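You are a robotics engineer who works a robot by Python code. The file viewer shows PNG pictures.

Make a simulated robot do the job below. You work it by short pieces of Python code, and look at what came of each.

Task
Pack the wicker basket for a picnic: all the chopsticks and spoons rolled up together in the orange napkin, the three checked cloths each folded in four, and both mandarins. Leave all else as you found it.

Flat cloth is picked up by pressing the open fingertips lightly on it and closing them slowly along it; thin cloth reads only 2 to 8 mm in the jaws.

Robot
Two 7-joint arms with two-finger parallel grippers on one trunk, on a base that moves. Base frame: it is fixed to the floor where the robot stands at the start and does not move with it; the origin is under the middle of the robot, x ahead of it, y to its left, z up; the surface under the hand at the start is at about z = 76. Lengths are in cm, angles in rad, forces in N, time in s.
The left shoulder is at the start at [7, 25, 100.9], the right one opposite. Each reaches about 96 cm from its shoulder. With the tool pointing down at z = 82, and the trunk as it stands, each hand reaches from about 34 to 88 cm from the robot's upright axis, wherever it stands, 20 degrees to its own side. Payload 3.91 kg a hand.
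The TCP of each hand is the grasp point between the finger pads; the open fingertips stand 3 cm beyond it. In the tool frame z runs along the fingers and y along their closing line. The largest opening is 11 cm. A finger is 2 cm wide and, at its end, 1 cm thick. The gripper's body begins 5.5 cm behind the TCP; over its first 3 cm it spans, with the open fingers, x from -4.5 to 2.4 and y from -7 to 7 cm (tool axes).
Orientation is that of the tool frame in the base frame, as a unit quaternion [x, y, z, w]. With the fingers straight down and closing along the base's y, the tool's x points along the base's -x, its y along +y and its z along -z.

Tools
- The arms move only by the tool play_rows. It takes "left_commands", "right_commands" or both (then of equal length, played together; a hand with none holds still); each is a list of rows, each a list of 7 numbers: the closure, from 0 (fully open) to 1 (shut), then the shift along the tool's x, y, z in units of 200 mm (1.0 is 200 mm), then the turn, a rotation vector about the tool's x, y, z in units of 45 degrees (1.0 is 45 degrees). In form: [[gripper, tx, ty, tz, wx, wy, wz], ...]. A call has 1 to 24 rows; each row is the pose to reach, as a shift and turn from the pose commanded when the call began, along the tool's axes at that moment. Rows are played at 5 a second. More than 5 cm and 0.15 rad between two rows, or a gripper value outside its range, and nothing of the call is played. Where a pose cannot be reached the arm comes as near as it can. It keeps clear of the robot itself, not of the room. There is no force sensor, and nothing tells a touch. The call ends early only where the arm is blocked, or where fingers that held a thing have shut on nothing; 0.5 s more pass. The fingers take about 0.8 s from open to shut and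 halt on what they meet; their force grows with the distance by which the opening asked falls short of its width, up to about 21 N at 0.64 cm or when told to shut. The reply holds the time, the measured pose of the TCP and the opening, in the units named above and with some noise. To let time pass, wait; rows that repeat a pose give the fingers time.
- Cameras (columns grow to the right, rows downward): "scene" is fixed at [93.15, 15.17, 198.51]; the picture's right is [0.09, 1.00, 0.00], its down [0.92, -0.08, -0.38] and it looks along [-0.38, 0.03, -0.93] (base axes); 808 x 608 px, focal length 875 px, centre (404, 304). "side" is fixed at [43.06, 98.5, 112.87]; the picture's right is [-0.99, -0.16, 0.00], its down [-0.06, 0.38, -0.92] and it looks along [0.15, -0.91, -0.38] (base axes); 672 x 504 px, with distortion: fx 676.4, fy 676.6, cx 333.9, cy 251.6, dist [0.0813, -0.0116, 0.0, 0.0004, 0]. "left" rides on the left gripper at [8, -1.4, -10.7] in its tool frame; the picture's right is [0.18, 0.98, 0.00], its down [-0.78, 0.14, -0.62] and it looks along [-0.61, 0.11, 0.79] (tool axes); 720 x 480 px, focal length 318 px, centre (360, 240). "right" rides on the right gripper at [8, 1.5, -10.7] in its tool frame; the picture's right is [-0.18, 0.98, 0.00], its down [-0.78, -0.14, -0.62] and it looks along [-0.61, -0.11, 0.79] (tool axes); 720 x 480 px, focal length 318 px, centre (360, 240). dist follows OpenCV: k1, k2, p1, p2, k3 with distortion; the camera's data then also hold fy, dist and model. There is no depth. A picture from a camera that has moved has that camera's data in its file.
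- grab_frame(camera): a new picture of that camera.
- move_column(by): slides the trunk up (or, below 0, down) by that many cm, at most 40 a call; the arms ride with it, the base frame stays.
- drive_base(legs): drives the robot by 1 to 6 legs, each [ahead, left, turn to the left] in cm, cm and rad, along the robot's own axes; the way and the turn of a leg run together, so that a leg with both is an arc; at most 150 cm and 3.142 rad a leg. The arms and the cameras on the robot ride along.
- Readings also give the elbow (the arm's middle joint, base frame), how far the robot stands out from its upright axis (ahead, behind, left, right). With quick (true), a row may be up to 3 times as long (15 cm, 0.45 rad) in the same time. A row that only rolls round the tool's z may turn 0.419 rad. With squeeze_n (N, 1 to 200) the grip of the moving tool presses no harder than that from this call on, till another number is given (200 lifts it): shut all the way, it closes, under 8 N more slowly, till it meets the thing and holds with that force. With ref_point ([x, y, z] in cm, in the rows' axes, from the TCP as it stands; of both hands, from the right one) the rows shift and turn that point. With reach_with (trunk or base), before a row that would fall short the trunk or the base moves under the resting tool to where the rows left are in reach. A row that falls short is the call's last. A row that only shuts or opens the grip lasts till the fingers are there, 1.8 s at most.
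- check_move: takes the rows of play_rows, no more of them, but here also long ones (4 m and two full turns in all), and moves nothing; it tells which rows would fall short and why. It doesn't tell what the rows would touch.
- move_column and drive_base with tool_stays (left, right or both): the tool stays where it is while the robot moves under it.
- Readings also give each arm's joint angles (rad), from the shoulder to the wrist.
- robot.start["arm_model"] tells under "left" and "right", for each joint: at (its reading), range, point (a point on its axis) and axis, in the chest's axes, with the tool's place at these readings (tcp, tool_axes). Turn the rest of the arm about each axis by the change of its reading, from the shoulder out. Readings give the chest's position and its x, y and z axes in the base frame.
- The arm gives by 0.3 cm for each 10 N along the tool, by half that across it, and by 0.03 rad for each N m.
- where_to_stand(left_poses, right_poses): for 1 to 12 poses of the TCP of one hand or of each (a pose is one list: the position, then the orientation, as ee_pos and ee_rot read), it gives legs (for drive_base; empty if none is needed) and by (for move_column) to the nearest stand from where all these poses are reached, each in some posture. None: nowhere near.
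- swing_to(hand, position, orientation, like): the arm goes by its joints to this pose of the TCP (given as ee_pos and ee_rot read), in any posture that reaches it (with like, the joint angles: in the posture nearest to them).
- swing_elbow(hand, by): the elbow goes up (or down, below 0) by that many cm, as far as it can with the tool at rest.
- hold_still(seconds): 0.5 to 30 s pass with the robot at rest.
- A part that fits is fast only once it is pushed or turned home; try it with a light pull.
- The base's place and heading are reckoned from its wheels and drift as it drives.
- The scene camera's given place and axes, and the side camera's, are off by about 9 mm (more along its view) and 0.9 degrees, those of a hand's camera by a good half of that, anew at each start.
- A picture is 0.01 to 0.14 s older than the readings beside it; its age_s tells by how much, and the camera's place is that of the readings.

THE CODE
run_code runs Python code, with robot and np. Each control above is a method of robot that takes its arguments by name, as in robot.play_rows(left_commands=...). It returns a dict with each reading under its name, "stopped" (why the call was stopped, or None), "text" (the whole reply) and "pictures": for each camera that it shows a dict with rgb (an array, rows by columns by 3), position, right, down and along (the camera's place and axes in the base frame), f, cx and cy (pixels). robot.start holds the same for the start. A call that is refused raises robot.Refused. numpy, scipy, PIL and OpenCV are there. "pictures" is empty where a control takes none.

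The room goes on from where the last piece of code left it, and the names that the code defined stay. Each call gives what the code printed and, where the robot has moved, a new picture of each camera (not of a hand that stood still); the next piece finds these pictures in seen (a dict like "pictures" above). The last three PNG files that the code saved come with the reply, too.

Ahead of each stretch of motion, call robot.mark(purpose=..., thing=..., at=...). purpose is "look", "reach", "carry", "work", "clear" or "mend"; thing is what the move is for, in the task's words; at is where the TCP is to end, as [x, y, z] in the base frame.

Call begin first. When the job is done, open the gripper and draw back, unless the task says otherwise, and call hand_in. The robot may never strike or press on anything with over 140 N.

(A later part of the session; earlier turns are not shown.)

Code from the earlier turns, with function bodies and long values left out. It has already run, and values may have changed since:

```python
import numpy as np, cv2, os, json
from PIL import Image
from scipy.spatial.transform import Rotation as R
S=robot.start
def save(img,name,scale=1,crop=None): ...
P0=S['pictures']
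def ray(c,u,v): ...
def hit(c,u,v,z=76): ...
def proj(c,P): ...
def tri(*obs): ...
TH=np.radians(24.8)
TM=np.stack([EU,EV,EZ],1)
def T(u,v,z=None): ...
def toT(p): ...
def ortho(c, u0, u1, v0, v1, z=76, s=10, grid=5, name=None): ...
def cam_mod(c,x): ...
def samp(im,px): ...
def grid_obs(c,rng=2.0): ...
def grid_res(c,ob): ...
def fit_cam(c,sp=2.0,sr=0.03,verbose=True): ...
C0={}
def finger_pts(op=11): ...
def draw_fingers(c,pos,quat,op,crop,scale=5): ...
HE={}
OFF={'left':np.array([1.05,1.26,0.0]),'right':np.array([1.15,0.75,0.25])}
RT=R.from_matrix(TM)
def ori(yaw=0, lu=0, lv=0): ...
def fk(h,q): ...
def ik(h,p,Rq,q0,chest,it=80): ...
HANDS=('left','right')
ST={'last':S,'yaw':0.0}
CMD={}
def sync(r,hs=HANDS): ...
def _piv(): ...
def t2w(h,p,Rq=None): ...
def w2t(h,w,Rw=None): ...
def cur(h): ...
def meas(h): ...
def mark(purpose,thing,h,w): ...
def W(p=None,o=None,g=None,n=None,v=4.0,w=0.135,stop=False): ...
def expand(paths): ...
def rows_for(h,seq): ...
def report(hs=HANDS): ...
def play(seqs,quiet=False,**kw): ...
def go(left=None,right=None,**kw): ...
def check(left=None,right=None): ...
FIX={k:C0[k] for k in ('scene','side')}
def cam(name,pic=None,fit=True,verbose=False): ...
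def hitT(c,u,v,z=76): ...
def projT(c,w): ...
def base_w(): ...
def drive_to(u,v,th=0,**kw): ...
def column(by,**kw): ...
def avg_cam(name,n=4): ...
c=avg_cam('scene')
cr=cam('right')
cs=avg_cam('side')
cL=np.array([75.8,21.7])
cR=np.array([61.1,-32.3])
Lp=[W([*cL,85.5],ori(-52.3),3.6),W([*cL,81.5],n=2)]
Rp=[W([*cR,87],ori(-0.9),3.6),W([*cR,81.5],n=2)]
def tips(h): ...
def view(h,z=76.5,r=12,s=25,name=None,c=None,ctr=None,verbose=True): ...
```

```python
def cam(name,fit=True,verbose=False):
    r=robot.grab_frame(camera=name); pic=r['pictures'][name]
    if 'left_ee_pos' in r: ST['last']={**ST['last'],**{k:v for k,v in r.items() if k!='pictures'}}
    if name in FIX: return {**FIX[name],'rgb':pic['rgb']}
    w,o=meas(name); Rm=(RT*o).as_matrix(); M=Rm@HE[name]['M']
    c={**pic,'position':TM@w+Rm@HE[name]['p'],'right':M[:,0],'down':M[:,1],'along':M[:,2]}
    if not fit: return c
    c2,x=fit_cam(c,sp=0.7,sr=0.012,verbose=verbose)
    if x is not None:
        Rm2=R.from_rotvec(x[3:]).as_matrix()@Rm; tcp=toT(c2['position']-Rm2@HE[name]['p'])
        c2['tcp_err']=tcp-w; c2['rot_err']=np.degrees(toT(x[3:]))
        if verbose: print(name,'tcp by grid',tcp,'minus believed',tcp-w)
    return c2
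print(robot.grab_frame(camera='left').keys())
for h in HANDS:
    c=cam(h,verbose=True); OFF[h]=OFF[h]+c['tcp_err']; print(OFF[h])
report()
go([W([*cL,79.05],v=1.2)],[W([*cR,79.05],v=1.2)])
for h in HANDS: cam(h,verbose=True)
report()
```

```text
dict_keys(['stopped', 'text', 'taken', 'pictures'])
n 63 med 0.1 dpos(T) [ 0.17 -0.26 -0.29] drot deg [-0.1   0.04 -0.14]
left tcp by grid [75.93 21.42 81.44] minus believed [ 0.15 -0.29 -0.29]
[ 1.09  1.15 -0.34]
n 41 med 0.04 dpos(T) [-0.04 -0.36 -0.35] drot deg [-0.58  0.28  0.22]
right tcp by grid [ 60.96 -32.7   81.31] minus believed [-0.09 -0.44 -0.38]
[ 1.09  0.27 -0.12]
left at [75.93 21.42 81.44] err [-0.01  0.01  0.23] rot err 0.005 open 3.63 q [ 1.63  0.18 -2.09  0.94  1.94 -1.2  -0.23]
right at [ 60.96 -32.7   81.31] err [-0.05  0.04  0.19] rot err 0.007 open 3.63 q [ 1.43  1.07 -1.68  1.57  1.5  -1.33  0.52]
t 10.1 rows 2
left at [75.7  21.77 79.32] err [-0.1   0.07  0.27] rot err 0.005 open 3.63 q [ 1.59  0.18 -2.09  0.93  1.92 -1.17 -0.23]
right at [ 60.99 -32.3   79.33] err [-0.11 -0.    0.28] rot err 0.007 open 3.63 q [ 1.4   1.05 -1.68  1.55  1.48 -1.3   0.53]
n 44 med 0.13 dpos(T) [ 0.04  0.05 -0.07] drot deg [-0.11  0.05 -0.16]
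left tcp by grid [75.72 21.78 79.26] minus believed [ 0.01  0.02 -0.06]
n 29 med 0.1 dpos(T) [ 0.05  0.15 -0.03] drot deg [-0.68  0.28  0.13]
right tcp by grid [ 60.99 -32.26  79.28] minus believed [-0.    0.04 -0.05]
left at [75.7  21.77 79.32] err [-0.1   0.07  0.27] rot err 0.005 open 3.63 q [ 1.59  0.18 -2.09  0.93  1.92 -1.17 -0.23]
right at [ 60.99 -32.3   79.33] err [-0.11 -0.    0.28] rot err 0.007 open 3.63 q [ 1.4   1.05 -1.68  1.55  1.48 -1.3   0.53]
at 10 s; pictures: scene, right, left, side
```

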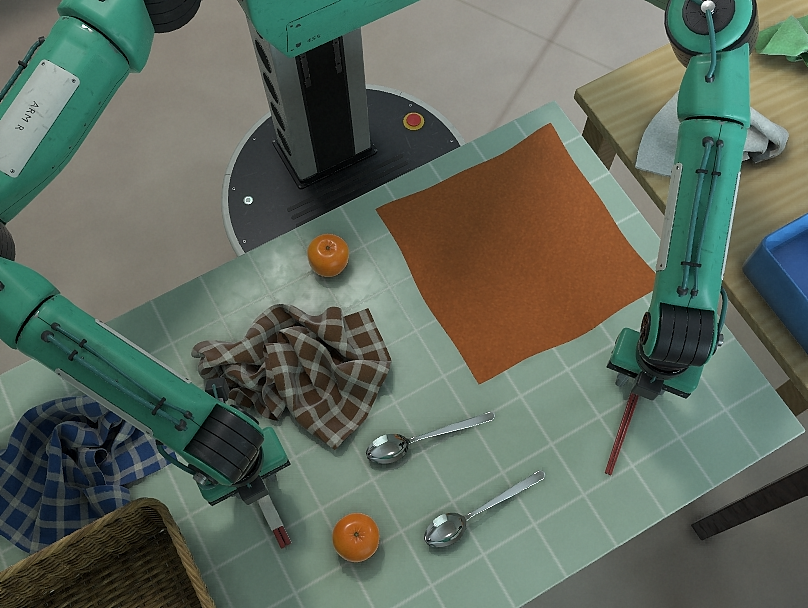

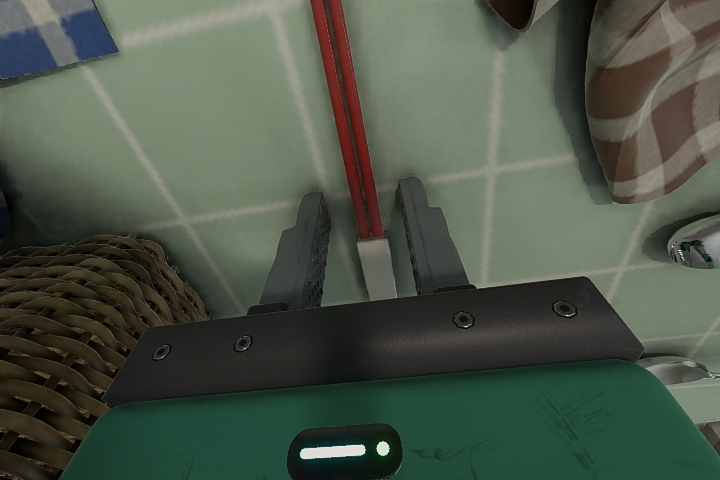

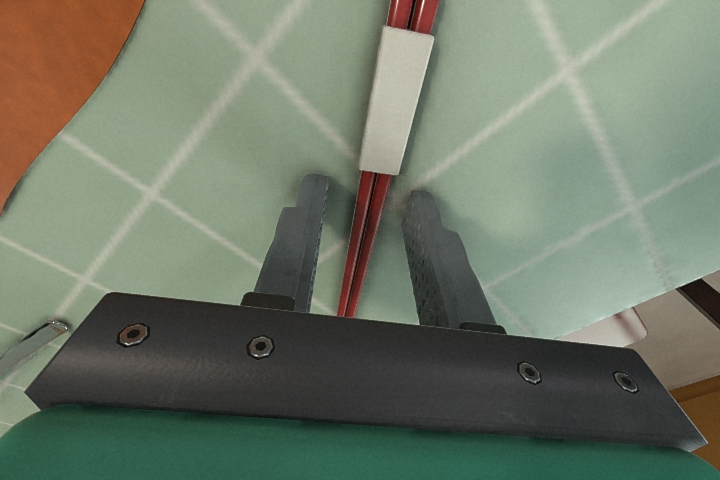

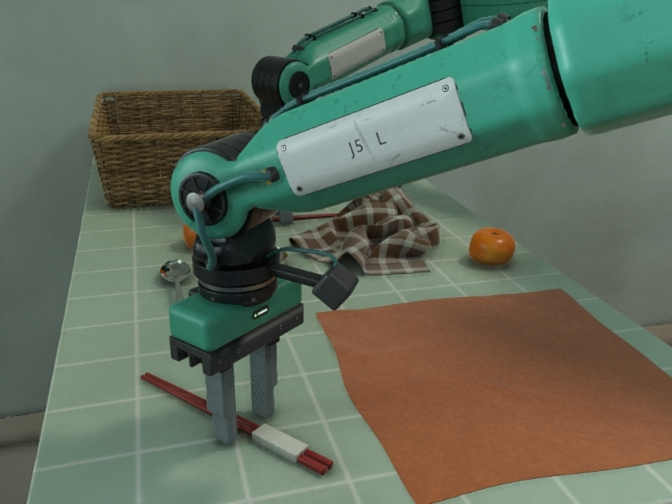

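```python
MOUNT={}
for h in HANDS:
    Rm=R.from_quat(S[h+'_ee_rot']).as_matrix(); c=P0[h]
    MOUNT[h]=(Rm.T@(c['position']-np.array(S[h+'_ee_pos'])), R.from_matrix(Rm.T@np.stack([c['right'],c['down'],c['along']],1)))
def told_from_pic(h,c):
    Rq=R.from_matrix(np.stack([c['right'],c['down'],c['along']],1))*MOUNT[h][1].inv()
    return c['position']-Rq.apply(MOUNT[h][0]),Rq
def refresh(h,pic=None):
    pic=pic or robot.grab_frame(camera=h)['pictures'][h]
    p,Rq=told_from_pic(h,pic); ST['last']={**ST['last'],h+'_ee_pos':p,h+'_ee_rot':Rq.as_quat()}
def cam(name,fit=True,verbose=False):
    pic=robot.grab_frame(camera=name)['pictures'][name]
    if name in FIX: return {**FIX[name],'rgb':pic['rgb']}
    refresh(name,pic)
    w,o=meas(name); Rm=(RT*o).as_matrix(); M=Rm@HE[name]['M']
    c={**pic,'position':TM@w+Rm@HE[name]['p'],'right':M[:,0],'down':M[:,1],'along':M[:,2]}
    if not fit: return c
    c2,x=fit_cam(c,sp=0.7,sr=0.012,verbose=verbose)
    if x is not None:
        Rm2=R.from_rotvec(x[3:]).as_matrix()@Rm; tcp=toT(c2['position']-Rm2@HE[name]['p'])
        c2['tcp_err']=tcp-w; c2['rot_err']=np.degrees(toT(x[3:]))
        if verbose: print(name,'tcp by grid',tcp,'minus believed',tcp-w)
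    return c2
for h in HANDS: refresh(h)
report()
```

```text
left at [75.73 21.73 79.32] err [-0.07  0.03  0.27] rot err 0.003 open 3.63 q [ 1.59  0.18 -2.09  0.93  1.92 -1.17 -0.23]
right at [ 61.02 -32.28  79.32] err [-0.08  0.02  0.27] rot err 0.006 open 3.63 q [ 1.4   1.05 -1.68  1.55  1.48 -1.3   0.53]
at 10 s; pictures: none, as the robot has not moved
```

```python
for h in HANDS:
    r=ST['last']; CMD[h][0]=np.array(r[h+'_ee_pos'],float)-np.array([0,0,0.03])
r=go([W([*cL,79.1],g=2.6,n=1),W(g=0,n=3)],[W([*cR,79.1],g=2.6,n=1),W(g=0,n=3)],squeeze_n=12)
for h in HANDS: cam(h,verbose=True)
report()
```

```text
t 12.1 rows 4
left at [75.81 21.69 79.08] err [ 0.01 -0.01 -0.02] rot err 0.005 open 1.22 q [ 1.59  0.18 -2.09  0.93  1.91 -1.17 -0.24]
right at [ 61.15 -32.25  79.1 ] err [ 0.05  0.05 -0.  ] rot err 0.003 open 1.22 q [ 1.41  1.04 -1.71  1.54  1.49 -1.28  0.52]
n 55 med 0.16 dpos(T) [-0.    0.06 -0.03] drot deg [-0.02  0.08 -0.21]
left tcp by grid [75.79 21.72 79.06] minus believed [-0.03  0.04 -0.04]
n 30 med 0.1 dpos(T) [-0.01  0.13 -0.04] drot deg [-0.71  0.13  0.1 ]
right tcp by grid [ 61.13 -32.22  79.07] minus believed [-0.04  0.01 -0.04]
left at [75.83 21.69 79.1 ] err [ 0.03 -0.01 -0.  ] rot err 0.003 open 1.22 q [ 1.59  0.18 -2.09  0.93  1.91 -1.17 -0.24]
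right at [ 61.16 -32.23  79.11] err [0.06 0.07 0.01] rot err 0.005 open 1.22 q [ 1.41  1.04 -1.71  1.54  1.49 -1.28  0.52]
at 12 s; pictures: scene, right, left, side
```

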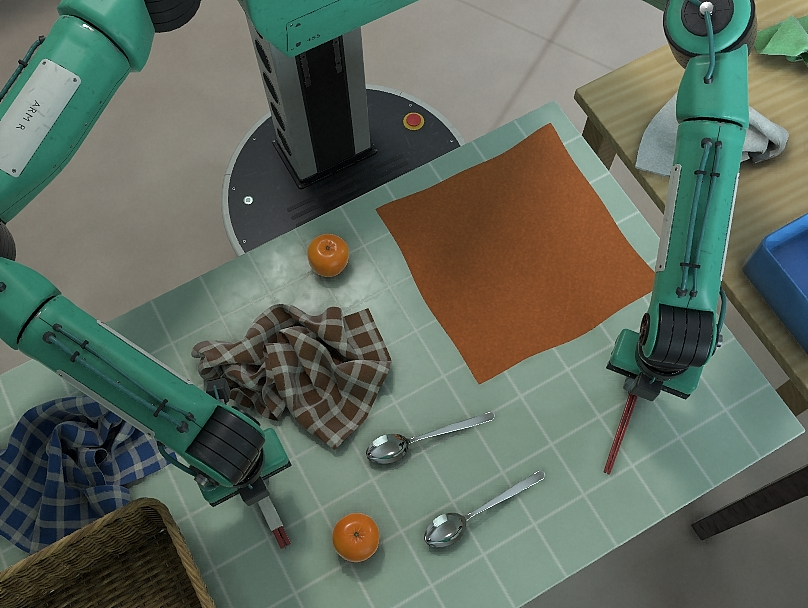

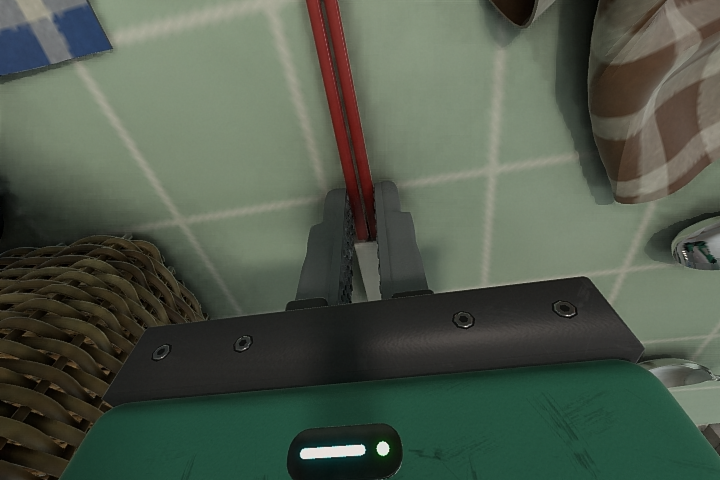

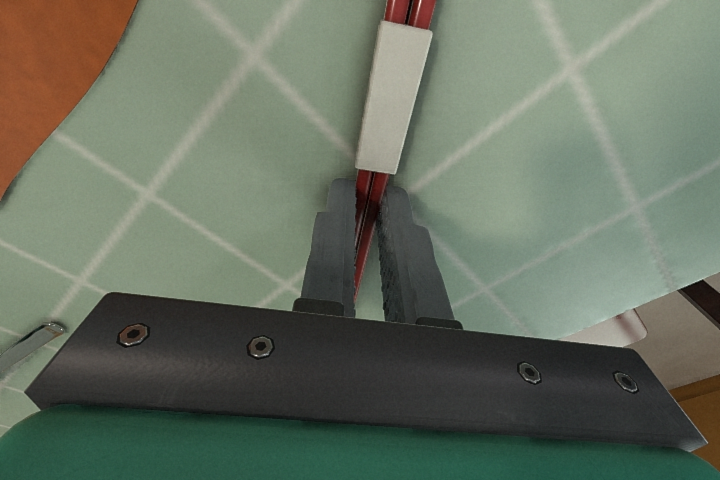

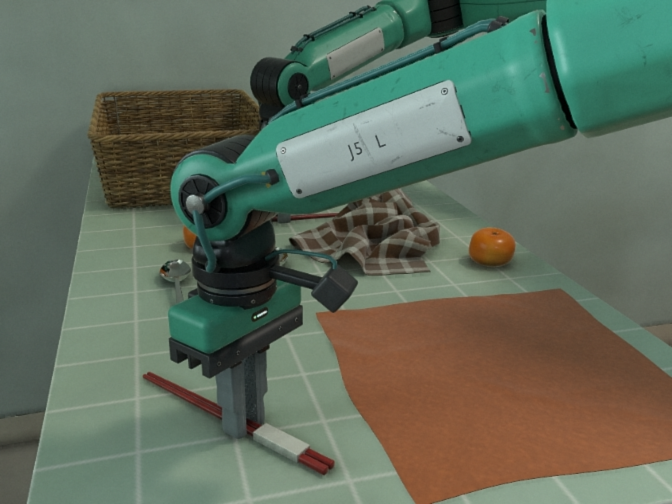

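```python
mark('carry','chopsticks','left',[55.85,20.3,79.35])
Lp=[W([75.3,21.7,82.5],n=1),W([71,21.3,84],ori(-60),n=2),W([59,20.4,83.5],ori(-86),n=5),W([55.85,20.3,81.3],ori(-90),n=2),W([55.85,20.3,79.4],n=2)]
Rp=[W([61.1,-32.3,82.5]),W([60.5,-30.5,88],ori(8)),W([57,-19,89],ori(45)),W([55.5,-14,89],ori(60)),W([54.5,-9,88],ori(75))]
check(Lp,Rp)
go(Lp,Rp)
c=cam('left',verbose=True); view('left',c=c,name='a.png',r=14);
```

```text
12 rows: every row is in reach
t 15.6 rows 12
left at [55.78 20.42 79.29] err [-0.07  0.12 -0.11] rot err 0.001 open 1.22 q [ 1.75  0.38 -2.19  1.76  1.65 -1.   -0.27]
right at [54.5  -8.96 87.95] err [ 0.    0.04 -0.05] rot err 0.003 open 1.22 q [ 1.53  0.8  -1.67  1.93  1.5  -1.46 -0.17]
n 21 med 0.09 dpos(T) [-0.25  0.19  0.05] drot deg [ 0.03  0.5  -0.16]
left tcp by grid [55.45 20.49 79.35] minus believed [-0.36  0.19  0.03]
at 16 s; pictures: scene, right, left, side, a.png
```

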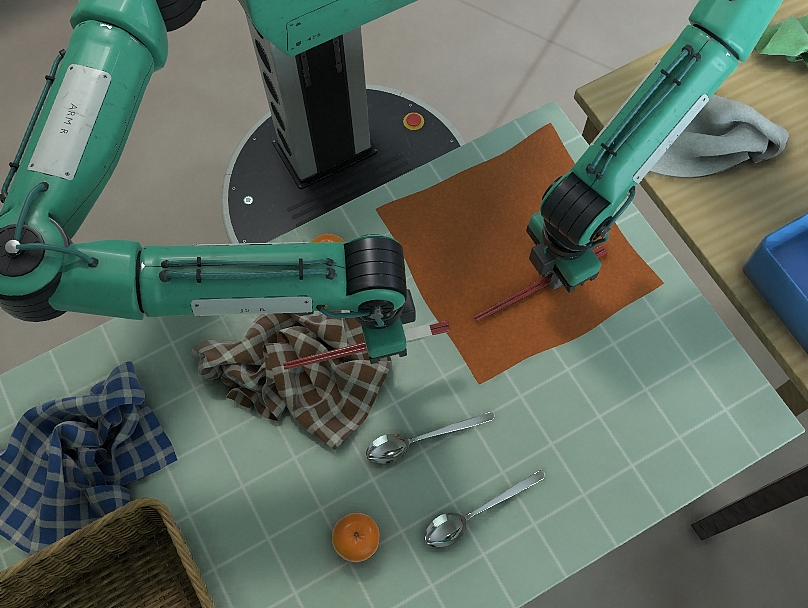

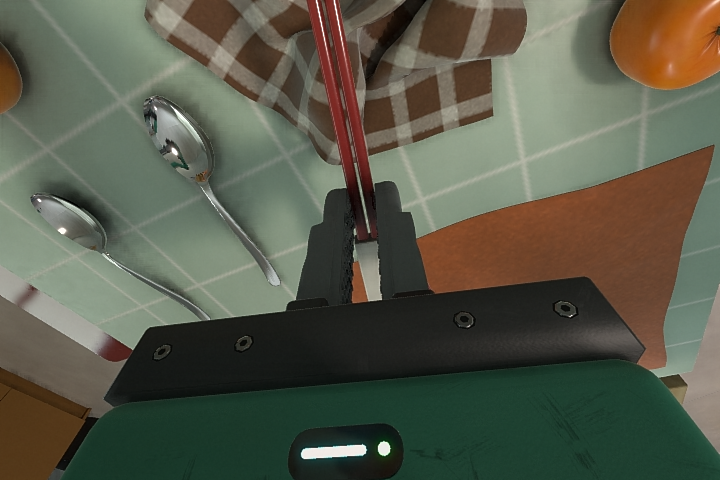

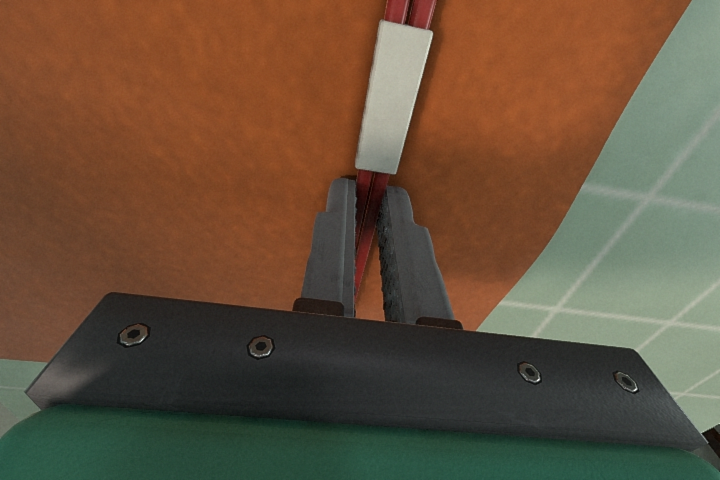

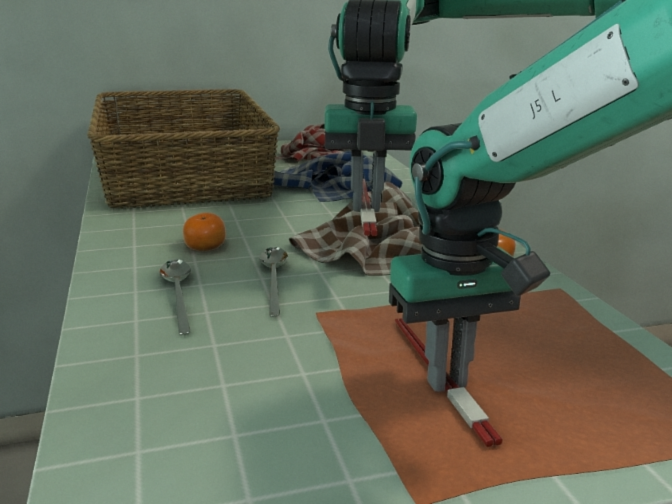

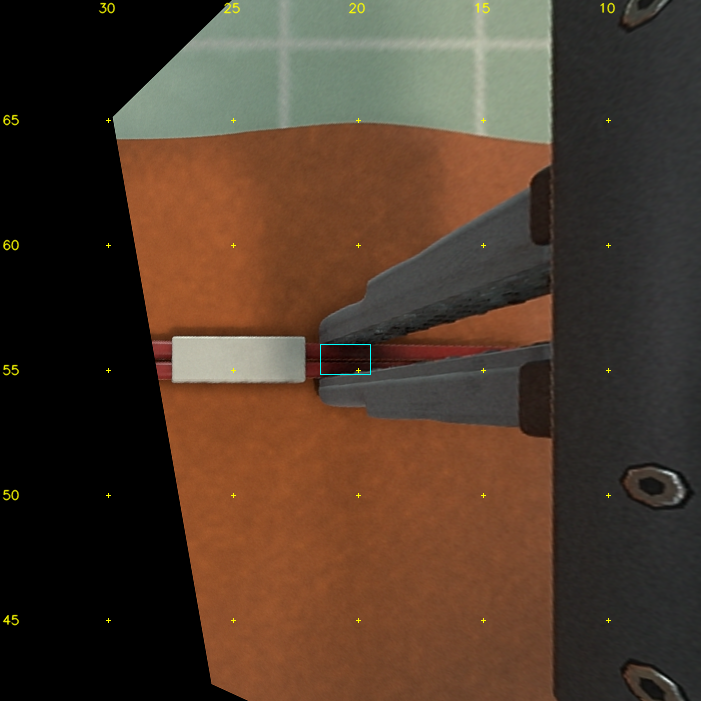

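```python
OFF['left']=OFF['left']+np.array([-0.33,0.17,0.0])
c=cam('right',verbose=True); OFF['right']=OFF['right']+c['tcp_err']*np.array([1,1,0.5])
mark('clear','chopsticks','left',[62,39,86])
CMD['left'][2]=1.3
go([W(g=2.2,n=2),W([55.5,20.5,82],n=1)],quiet=True)
mark('carry','chopsticks','right',[52.75,20.4,79.35])
Lp=[W([58,27,85],g=3.0),W([62.5,39,86],g=3.6),W()]
Rp=[W([53.8,2,87],ori(85)),W([52.75,18,83],ori(90)),W([52.75,20.4,81],n=1)]
go(Lp,Rp)
c=cam('right',verbose=True); view('right',c=c,name='a.png',r=12);
```

```text
n 106 med 0.06 dpos(T) [-0.15  0.5   0.19] drot deg [-0.63 -0.64  0.05]
right tcp by grid [54.44 -8.42 88.14] minus believed [-0.04  0.38  0.15]
t 20.1 rows 9
left at [62.48 39.08 85.93] err [-0.02  0.08 -0.07] rot err 0.002 open 3.6 q [ 1.83  0.75 -2.13  1.65  1.74 -1.17 -0.74]
right at [52.69 20.45 80.96] err [-0.06  0.05 -0.04] rot err 0.002 open 1.22 q [ 1.42  0.1  -1.71  1.56  1.41 -1.41 -0.09]
n 37 med 0.07 dpos(T) [-0.17  0.69  0.02] drot deg [-0.29 -0.7   0.12]
right tcp by grid [52.59 21.24 80.96] minus believed [-0.06  0.64 -0.  ]
at 20 s; pictures: scene, right, left, side, a.png
```

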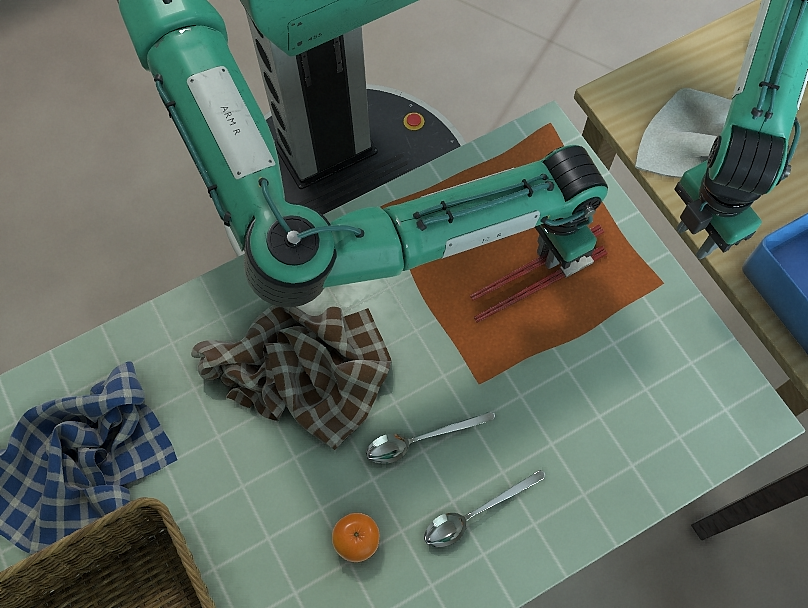

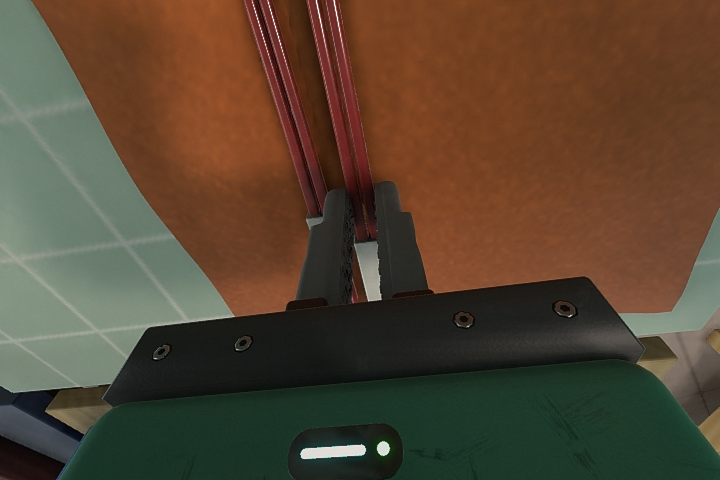

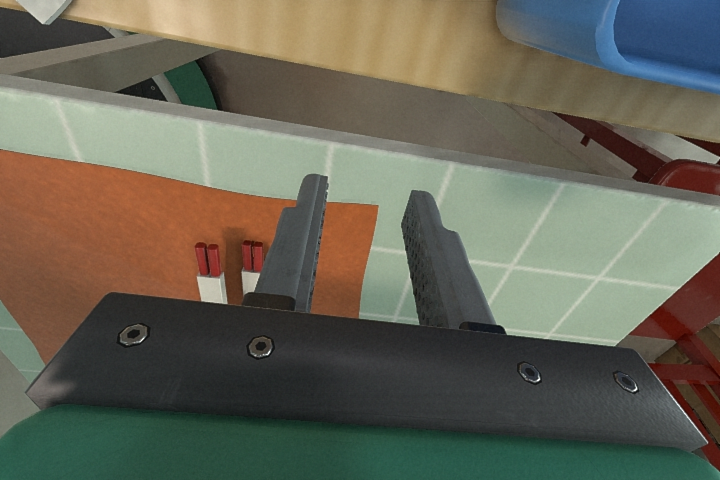

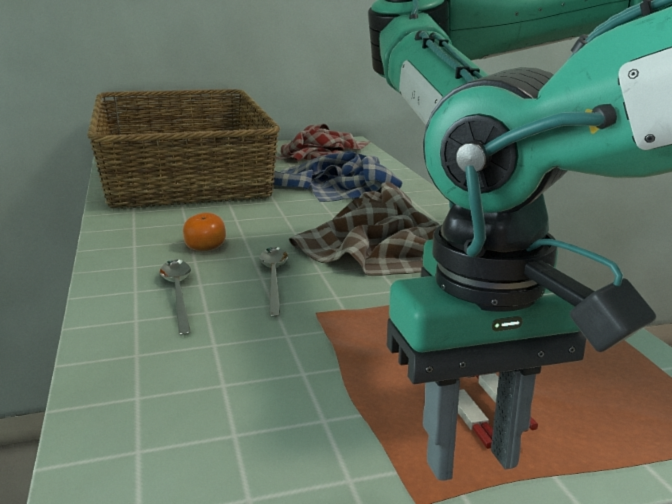

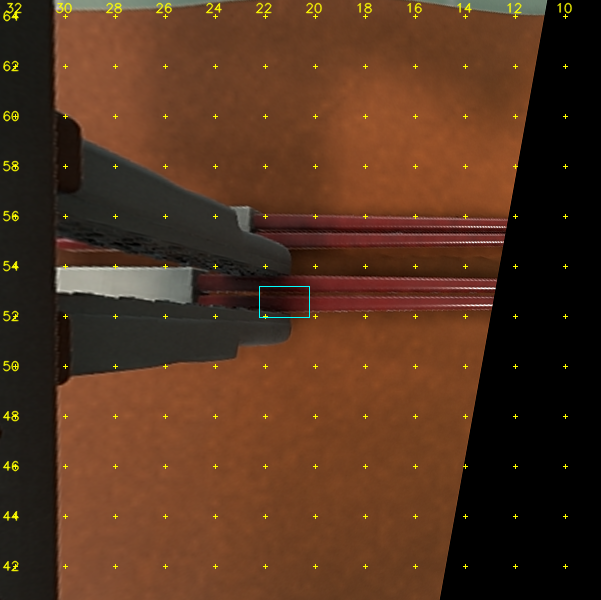

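```python
SAMP={'left':[],'right':[]}
def recal(h,gz=1.0,verbose=True):
    c=cam(h,verbose=verbose)
    if 'tcp_err' in c:
        OFF[h]=OFF[h]+c['tcp_err']*np.array([1,1,gz]); c['tcp_err']=c['tcp_err']*np.array([0,0,1-gz])
        SAMP[h].append((np.r_[meas(h)[0][:2]-base_w()[0],meas(h)[0][2]],OFF[h].copy()))
    return c
recal('right')
go(right=[W([52.75,20.5,79.42],n=2)],quiet=True)
CMD['right'][2]=1.3
sB=np.array([67.2,-8.3])
mark('reach','spoon','right',[*sB,79.4])
OFFtmp=OFF['right'].copy()
go(right=[W(g=1.9,n=2),W([52.75,20.5,82.3],n=1),W([56,14,84.5],ori(88),3.0),W([65.5,-5.5,84.5],ori(80)),W([sB[0],sB[1]+0.5,82],ori(78.7),n=1)])
c=recal('right'); view('right',c=c,name='a.png',z=77,r=12);
```

```text
n 37 med 0.07 dpos(T) [-0.17  0.69  0.03] drot deg [-0.29 -0.69  0.11]
right tcp by grid [52.58 21.25 80.97] minus believed [-0.06  0.64  0.  ]
t 24.0 rows 12
right at [67.13 -7.78 81.94] err [-0.07  0.02 -0.06] rot err 0.004 open 3.0 q [ 1.46  0.59 -1.69  1.44  1.5  -1.38 -0.53]
n 65 med 0.1 dpos(T) [ 0.03 -0.58 -0.04] drot deg [-0.63 -0.59  0.06]
right tcp by grid [67.26 -8.34 81.88] minus believed [ 0.14 -0.7  -0.09]
at 24 s; pictures: scene, right, side, a.png
```

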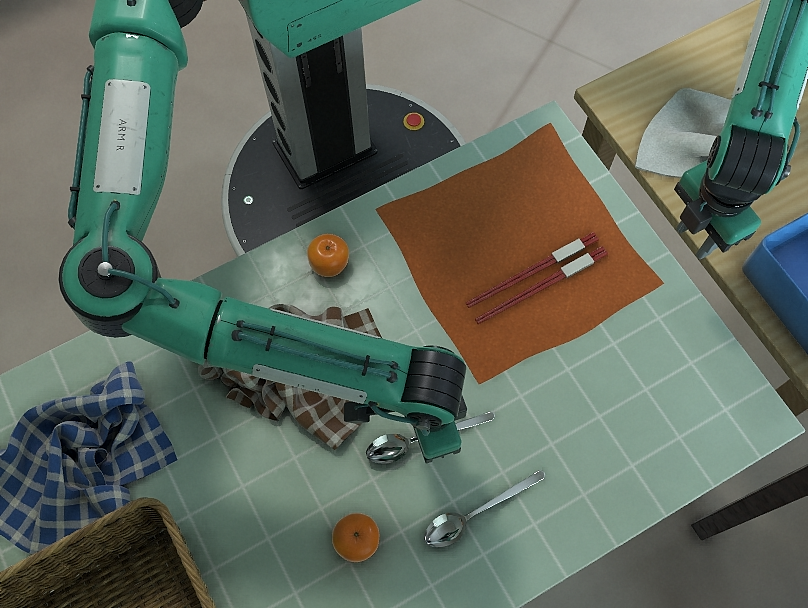

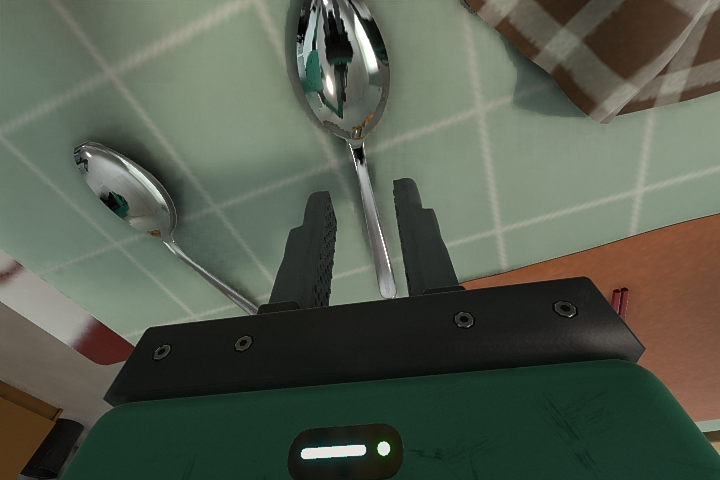

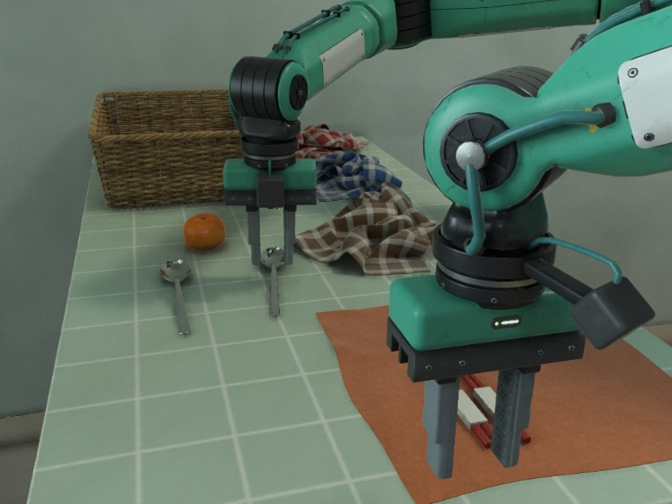

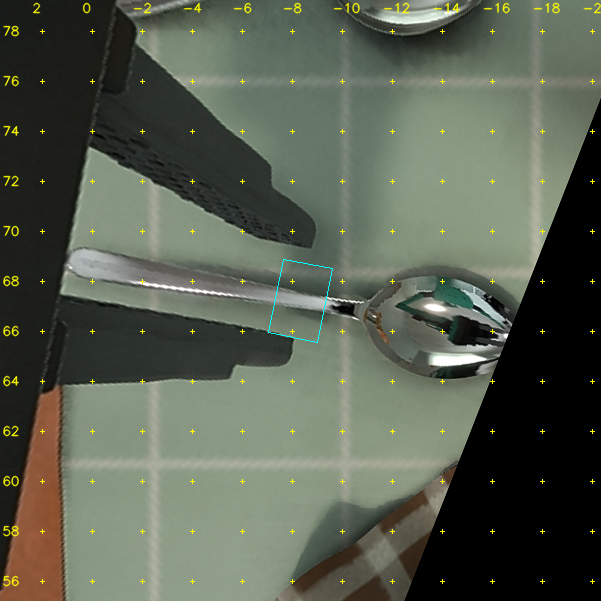

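```python
cs0=FIX['scene']
print('junction',toT(tri((c,355,141),(cs0,410.3,441))[0]))
print('junctionA',toT(tri((c,167,240),(cs0,467,518))[0]),'tipA',toT(tri((c,76,147),(cs0,425,540))[0]))
# handle profile of spoon A from the side: intersect rays with the vertical plane u=79.65
for px in [(167,240),(185,257),(205,274),(225,288),(250,308)]:
    d=toT(ray(c,*px)); p=toT(c['position']); print(p+d*(79.7-p[0])/d[0])
ortho(cam('scene'),46,66,0,36,z=76.6,s=30,grid=2,name='a.png');
```

```text
junction [ 66.81 -10.8   77.05]
junctionA [79.87 -9.4  77.5 ] tipA [ 79.6  -15.8   77.86]
[79.7  -9.52 77.67]
[79.7  -7.97 77.57]
[79.7  -6.12 77.33]
[79.7  -4.14 76.87]
[79.7  -1.16 76.37]
at 24 s; pictures: a.png
```

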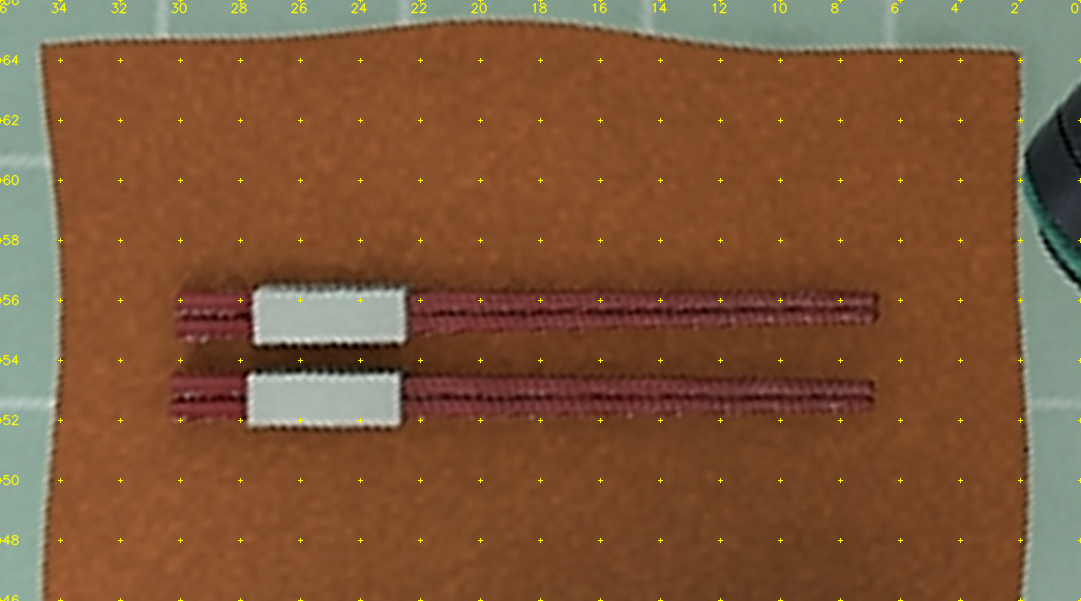

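```python
go(right=[W([67.25,-8.3,79.5],n=2),W(g=0,n=3)],squeeze_n=12)
mark('carry','spoon','right',[54.25,17.3,80.4])
OFFn=SAMP['right'][0][1]
OFF['right']=OFFn.copy()
p=cur('right')[0]
go(right=[W(p+[-0.3,0.5,3.2],n=1),W([63,0,84.5],ori(82)),W([55.5,15,84],ori(89,lv=-2)),W([54.25,17.3,82],ori(90,lv=-3),n=2)])
c=recal('right'); view('right',c=c,name='a.png',z=77,r=12);
```

```text
t 26.4 rows 5
right at [67.19 -8.36 79.45] err [-0.06 -0.06 -0.05] rot err 0.005 open 0.59 q [ 1.42  0.58 -1.69  1.42  1.47 -1.35 -0.53]
t 29.1 rows 11
right at [54.17 17.31 81.94] err [-0.08  0.01 -0.06] rot err 0.003 open 0.59 q [ 1.42  0.21 -1.68  1.62  1.42 -1.38 -0.15]
n 58 med 0.04 dpos(T) [-0.11 -0.04  0.07] drot deg [-0.38 -0.7   0.04]
right tcp by grid [54.12 17.37 81.99] minus believed [ 0.01 -0.11  0.02]
at 29 s; pictures: scene, right, side, a.png
```

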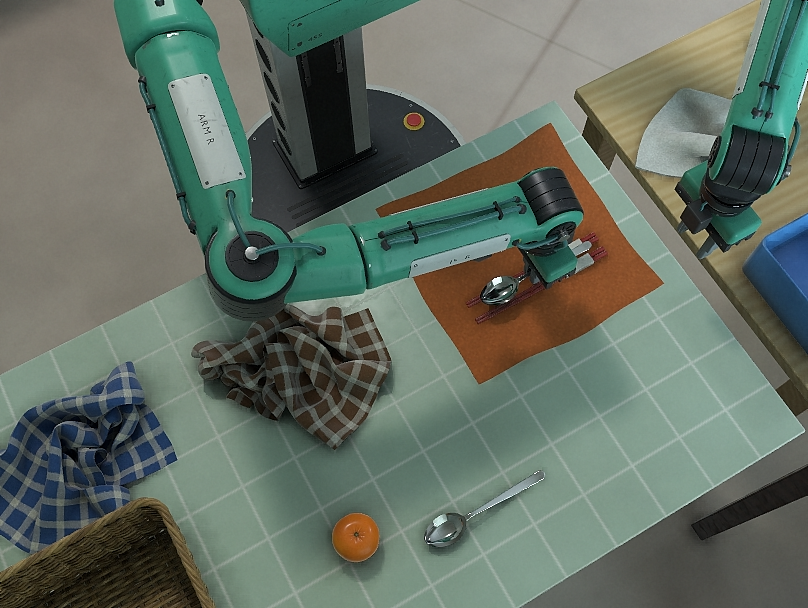

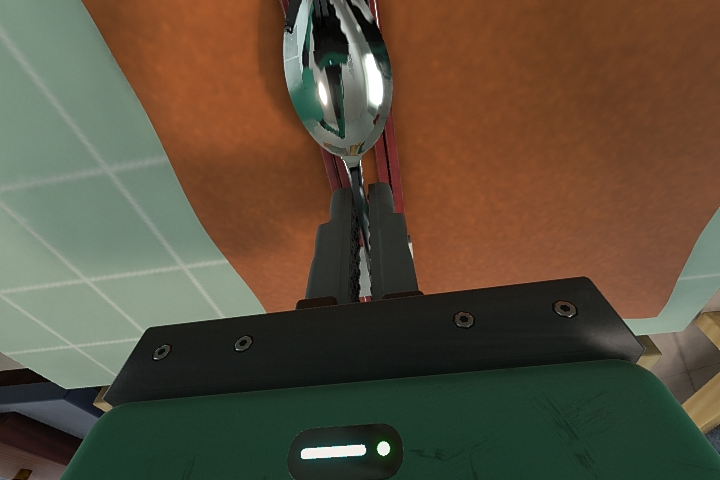

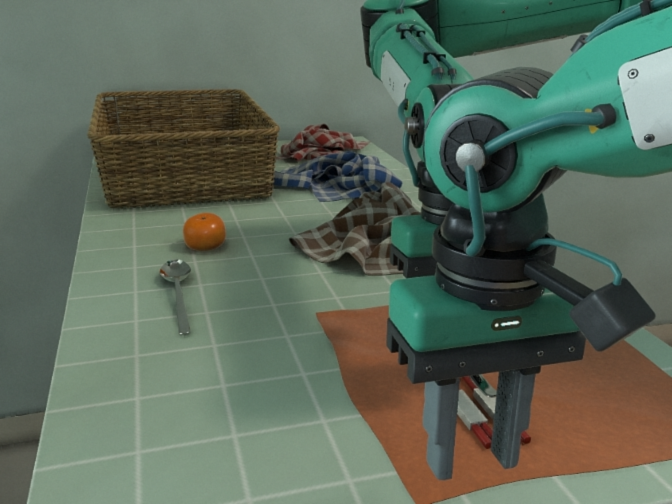

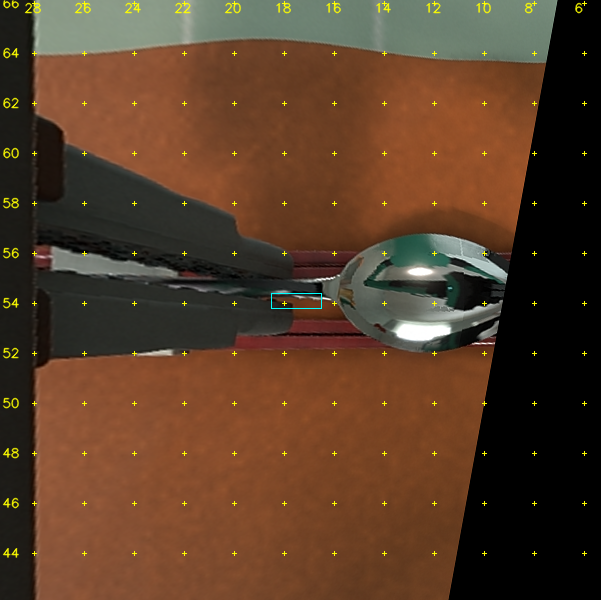

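```python
go(right=[W([54.25,17.3,80.15],n=2)],quiet=True)
CMD['right'][2]=0.7
sA=np.array([79.7,-6.8])
mark('reach','spoon','right',[*sA,79.5])
go(right=[W(g=1.8,n=2),W([54.4,17.3,83.3],n=1),W([59,12.5,85],ori(90),3.0),W([77,-4,84.5],ori(89.7)),W([sA[0]-0.2,sA[1]+0.5,82],n=1)])
c=recal('right'); view('right',c=c,name='a.png',z=77.2,r=12);
ortho(cam('scene'),46,66,0,36,z=77,s=30,grid=2,name='b.png');
```

```text
t 33.4 rows 14
right at [79.54 -6.24 81.95] err [ 0.04  0.06 -0.05] rot err 0.007 open 3.0 q [ 1.43  0.27 -1.63  0.76  1.54 -1.41 -1.07]
n 52 med 0.06 dpos(T) [ 0.11 -0.51 -0.11] drot deg [-0.75 -0.38  0.06]
right tcp by grid [79.64 -6.74 81.76] minus believed [ 0.18 -0.65 -0.21]
at 33 s; pictures: scene, right, side, a.png, b.png
```

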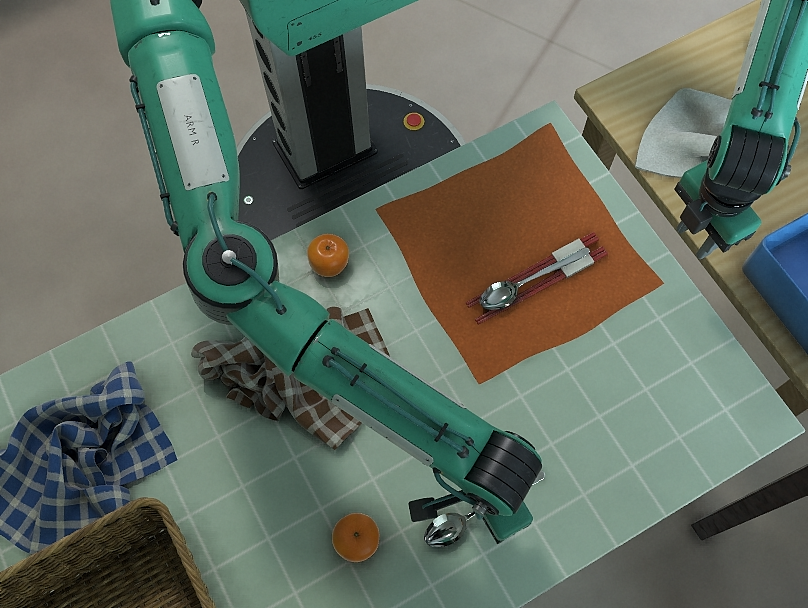

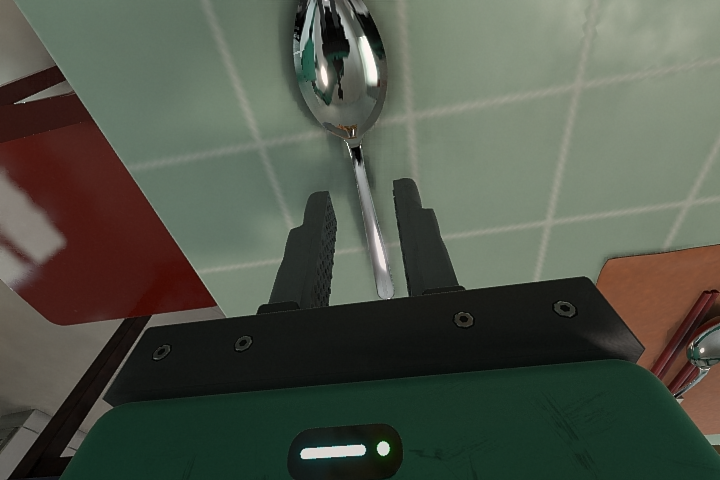

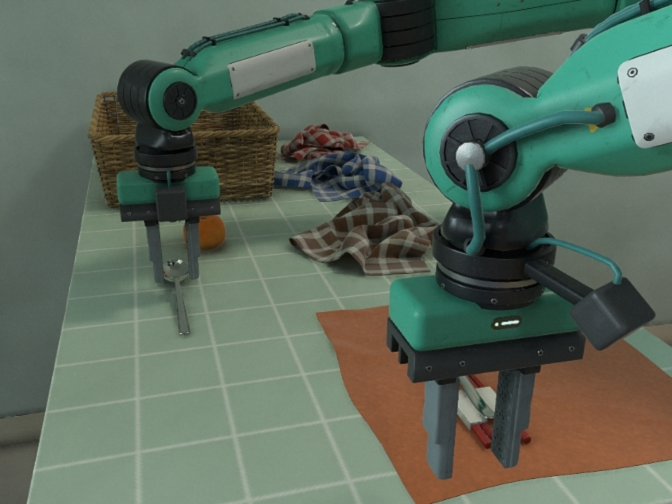

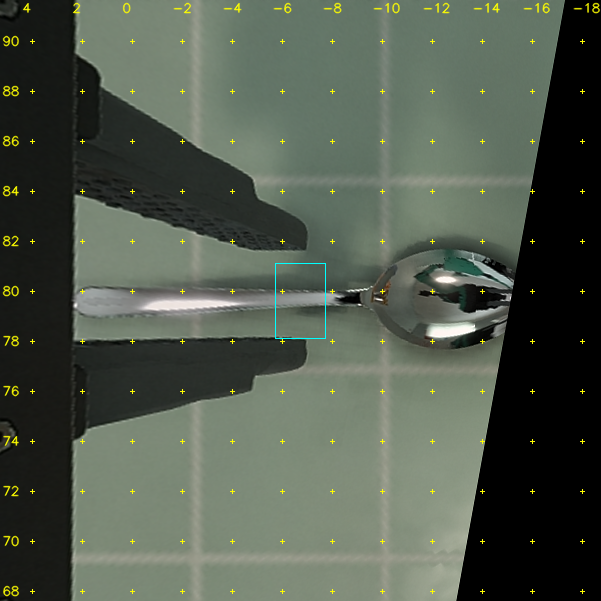

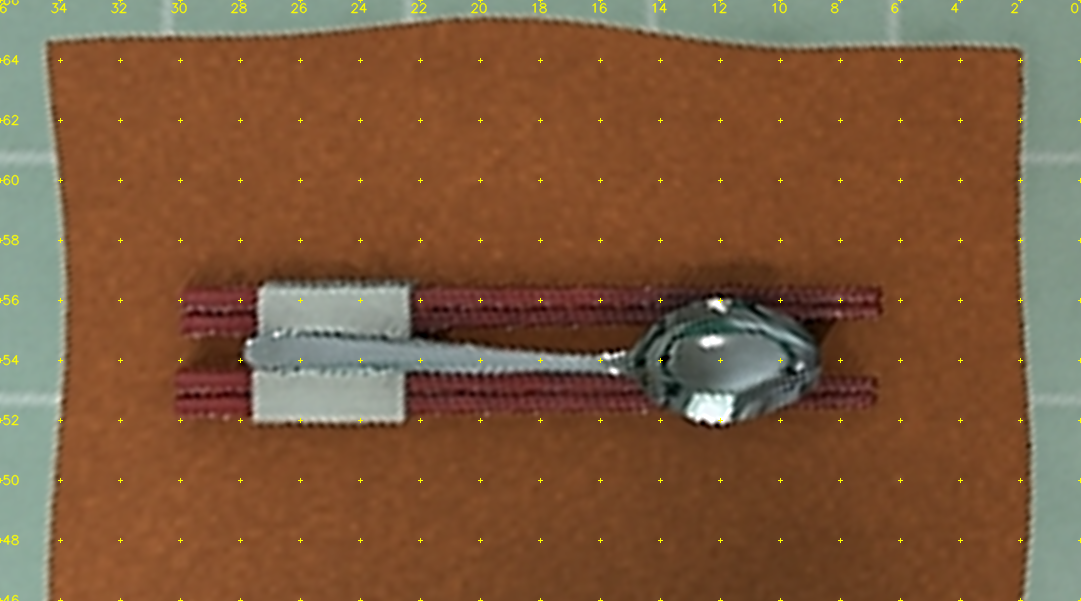

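```python
go(right=[W([79.7,-6.8,79.65],n=2),W(g=0,n=3)],squeeze_n=12)
mark('carry','spoon','right',[54.05,17.6,81.0])
OFF['right']=SAMP['right'][2][1].copy()
p=cur('right')[0]
go(right=[W(p+[-0.4,0.5,3.2],n=1),W([74,-1,85],ori(89.5)),W([56,15.5,85],ori(89,lv=-2)),W([54.1,17.6,82.6],ori(88.8,lv=-3),n=2)])
c=recal('right'); view('right',c=c,name='a.png',z=78,r=12);
```

```text
t 35.7 rows 5
right at [79.74 -6.71 79.6 ] err [ 0.04  0.09 -0.05] rot err 0.006 open 0.63 q [ 1.4   0.25 -1.62  0.73  1.53 -1.38 -1.09]
t 38.6 rows 12
right at [54.01 17.64 82.54] err [-0.09  0.04 -0.06] rot err 0.003 open 0.63 q [ 1.43  0.2  -1.69  1.62  1.42 -1.38 -0.12]
n 60 med 0.05 dpos(T) [-0.09  0.12  0.05] drot deg [-0.4  -0.65  0.06]
right tcp by grid [53.97 17.85 82.58] minus believed [0.01 0.05 0.  ]
at 39 s; pictures: scene, right, side, a.png
```

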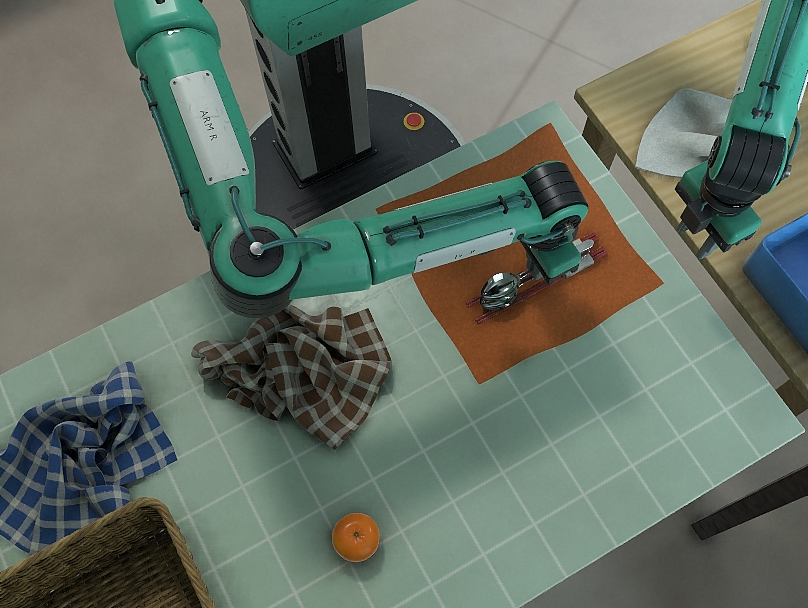

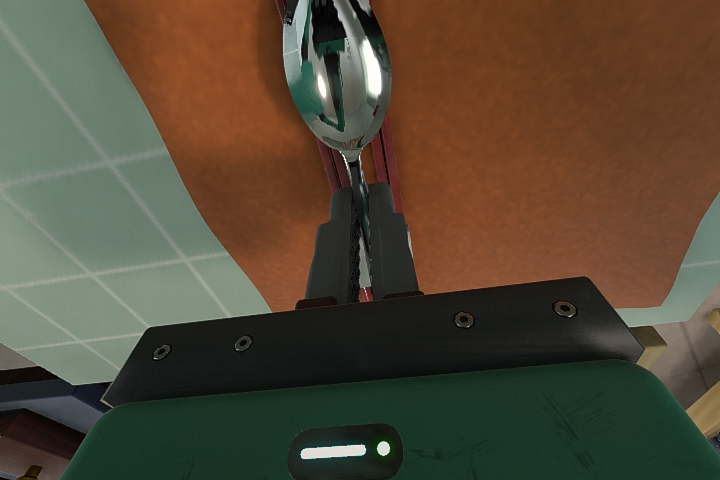

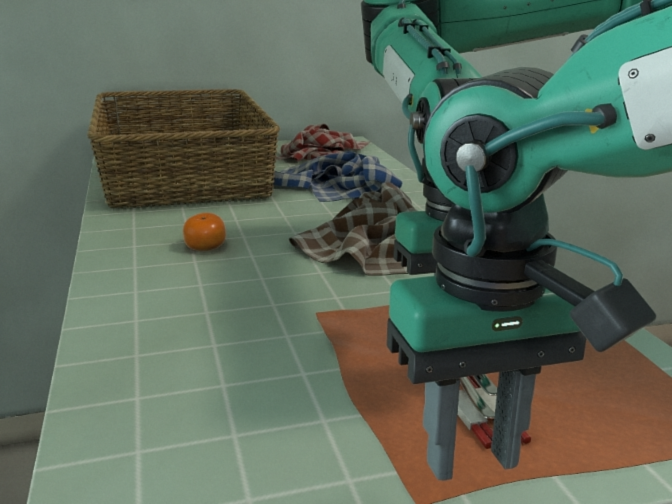

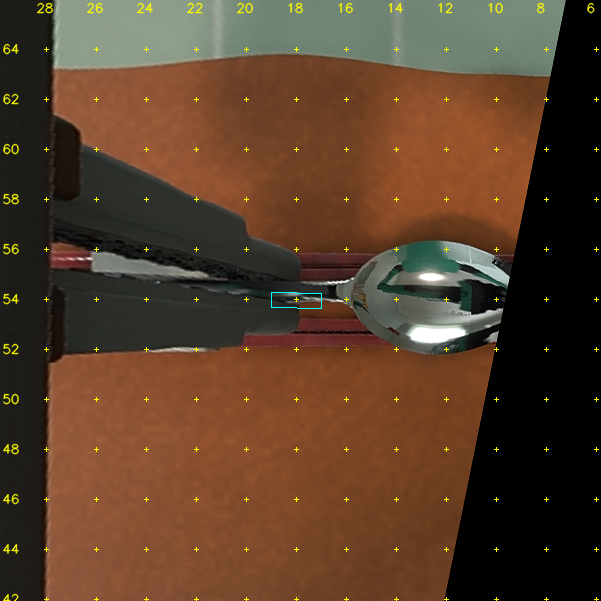

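```python
go(right=[W([54.1,17.6,80.9],n=2)],quiet=True)
CMD['right'][2]=0.7
mark('reach','orange napkin','right',[62.1,9.8,79.0])
go(right=[W(g=1.8,n=2),W([54.3,17.4,83.8],n=1)],quiet=True)
OFF['right']=np.array([1.05,0.98,-0.08])
go([W([62.5,30,84],ori(-90),3.0),W([62.5,27,81.3],n=2)],[W([60.5,11,84],ori(90),3.0),W([62.1,9.8,81.3],n=2)])
cl=recal('left'); cr=recal('right')
Image.fromarray(np.hstack([view('left',c=cl,z=76.15),view('right',c=cr,z=76.15)])).save('a.png')
```

```text
t 42.3 rows 5
left at [62.47 27.04 81.21] err [-0.03  0.04 -0.09] rot err 0.003 open 2.9 q [ 1.72  0.5  -2.11  1.59  1.71 -1.11 -0.54]
right at [62.08  9.76 81.18] err [-0.02 -0.04 -0.12] rot err 0.002 open 3.04 q [ 1.44  0.29 -1.7   1.46  1.45 -1.39 -0.39]
n 43 med 0.06 dpos(T) [0.25 0.06 0.01] drot deg [-0.02  0.46 -0.17]
left tcp by grid [62.62 26.99 81.23] minus believed [ 0.15  0.05 -0.  ]
n 58 med 0.05 dpos(T) [-0.05  0.1   0.03] drot deg [-0.51 -0.69  0.09]
right tcp by grid [62.06  9.94 81.19] minus believed [ 0.07  0.   -0.03]
Traceback (most recent call last):
  File "code21", line 9, in <module>
    Image.fromarray(np.hstack([view('left',c=cl,z=76.15),view('right',c=cr,z=76.15)])).save('a.png')
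                    ~~~~~~~~~^^^^^^^^^^^^^^^^^^^^^^^^^^^^^^^^^^^^^^^^^^^^^^^^^^^^^^^^
ValueError: all the input array dimensions except for the concatenation axis must match exactly, but along dimension 0, the array at index 0 has size 600 and the array at index 1 has size 601
at 42 s; pictures: scene, right, left, side
```

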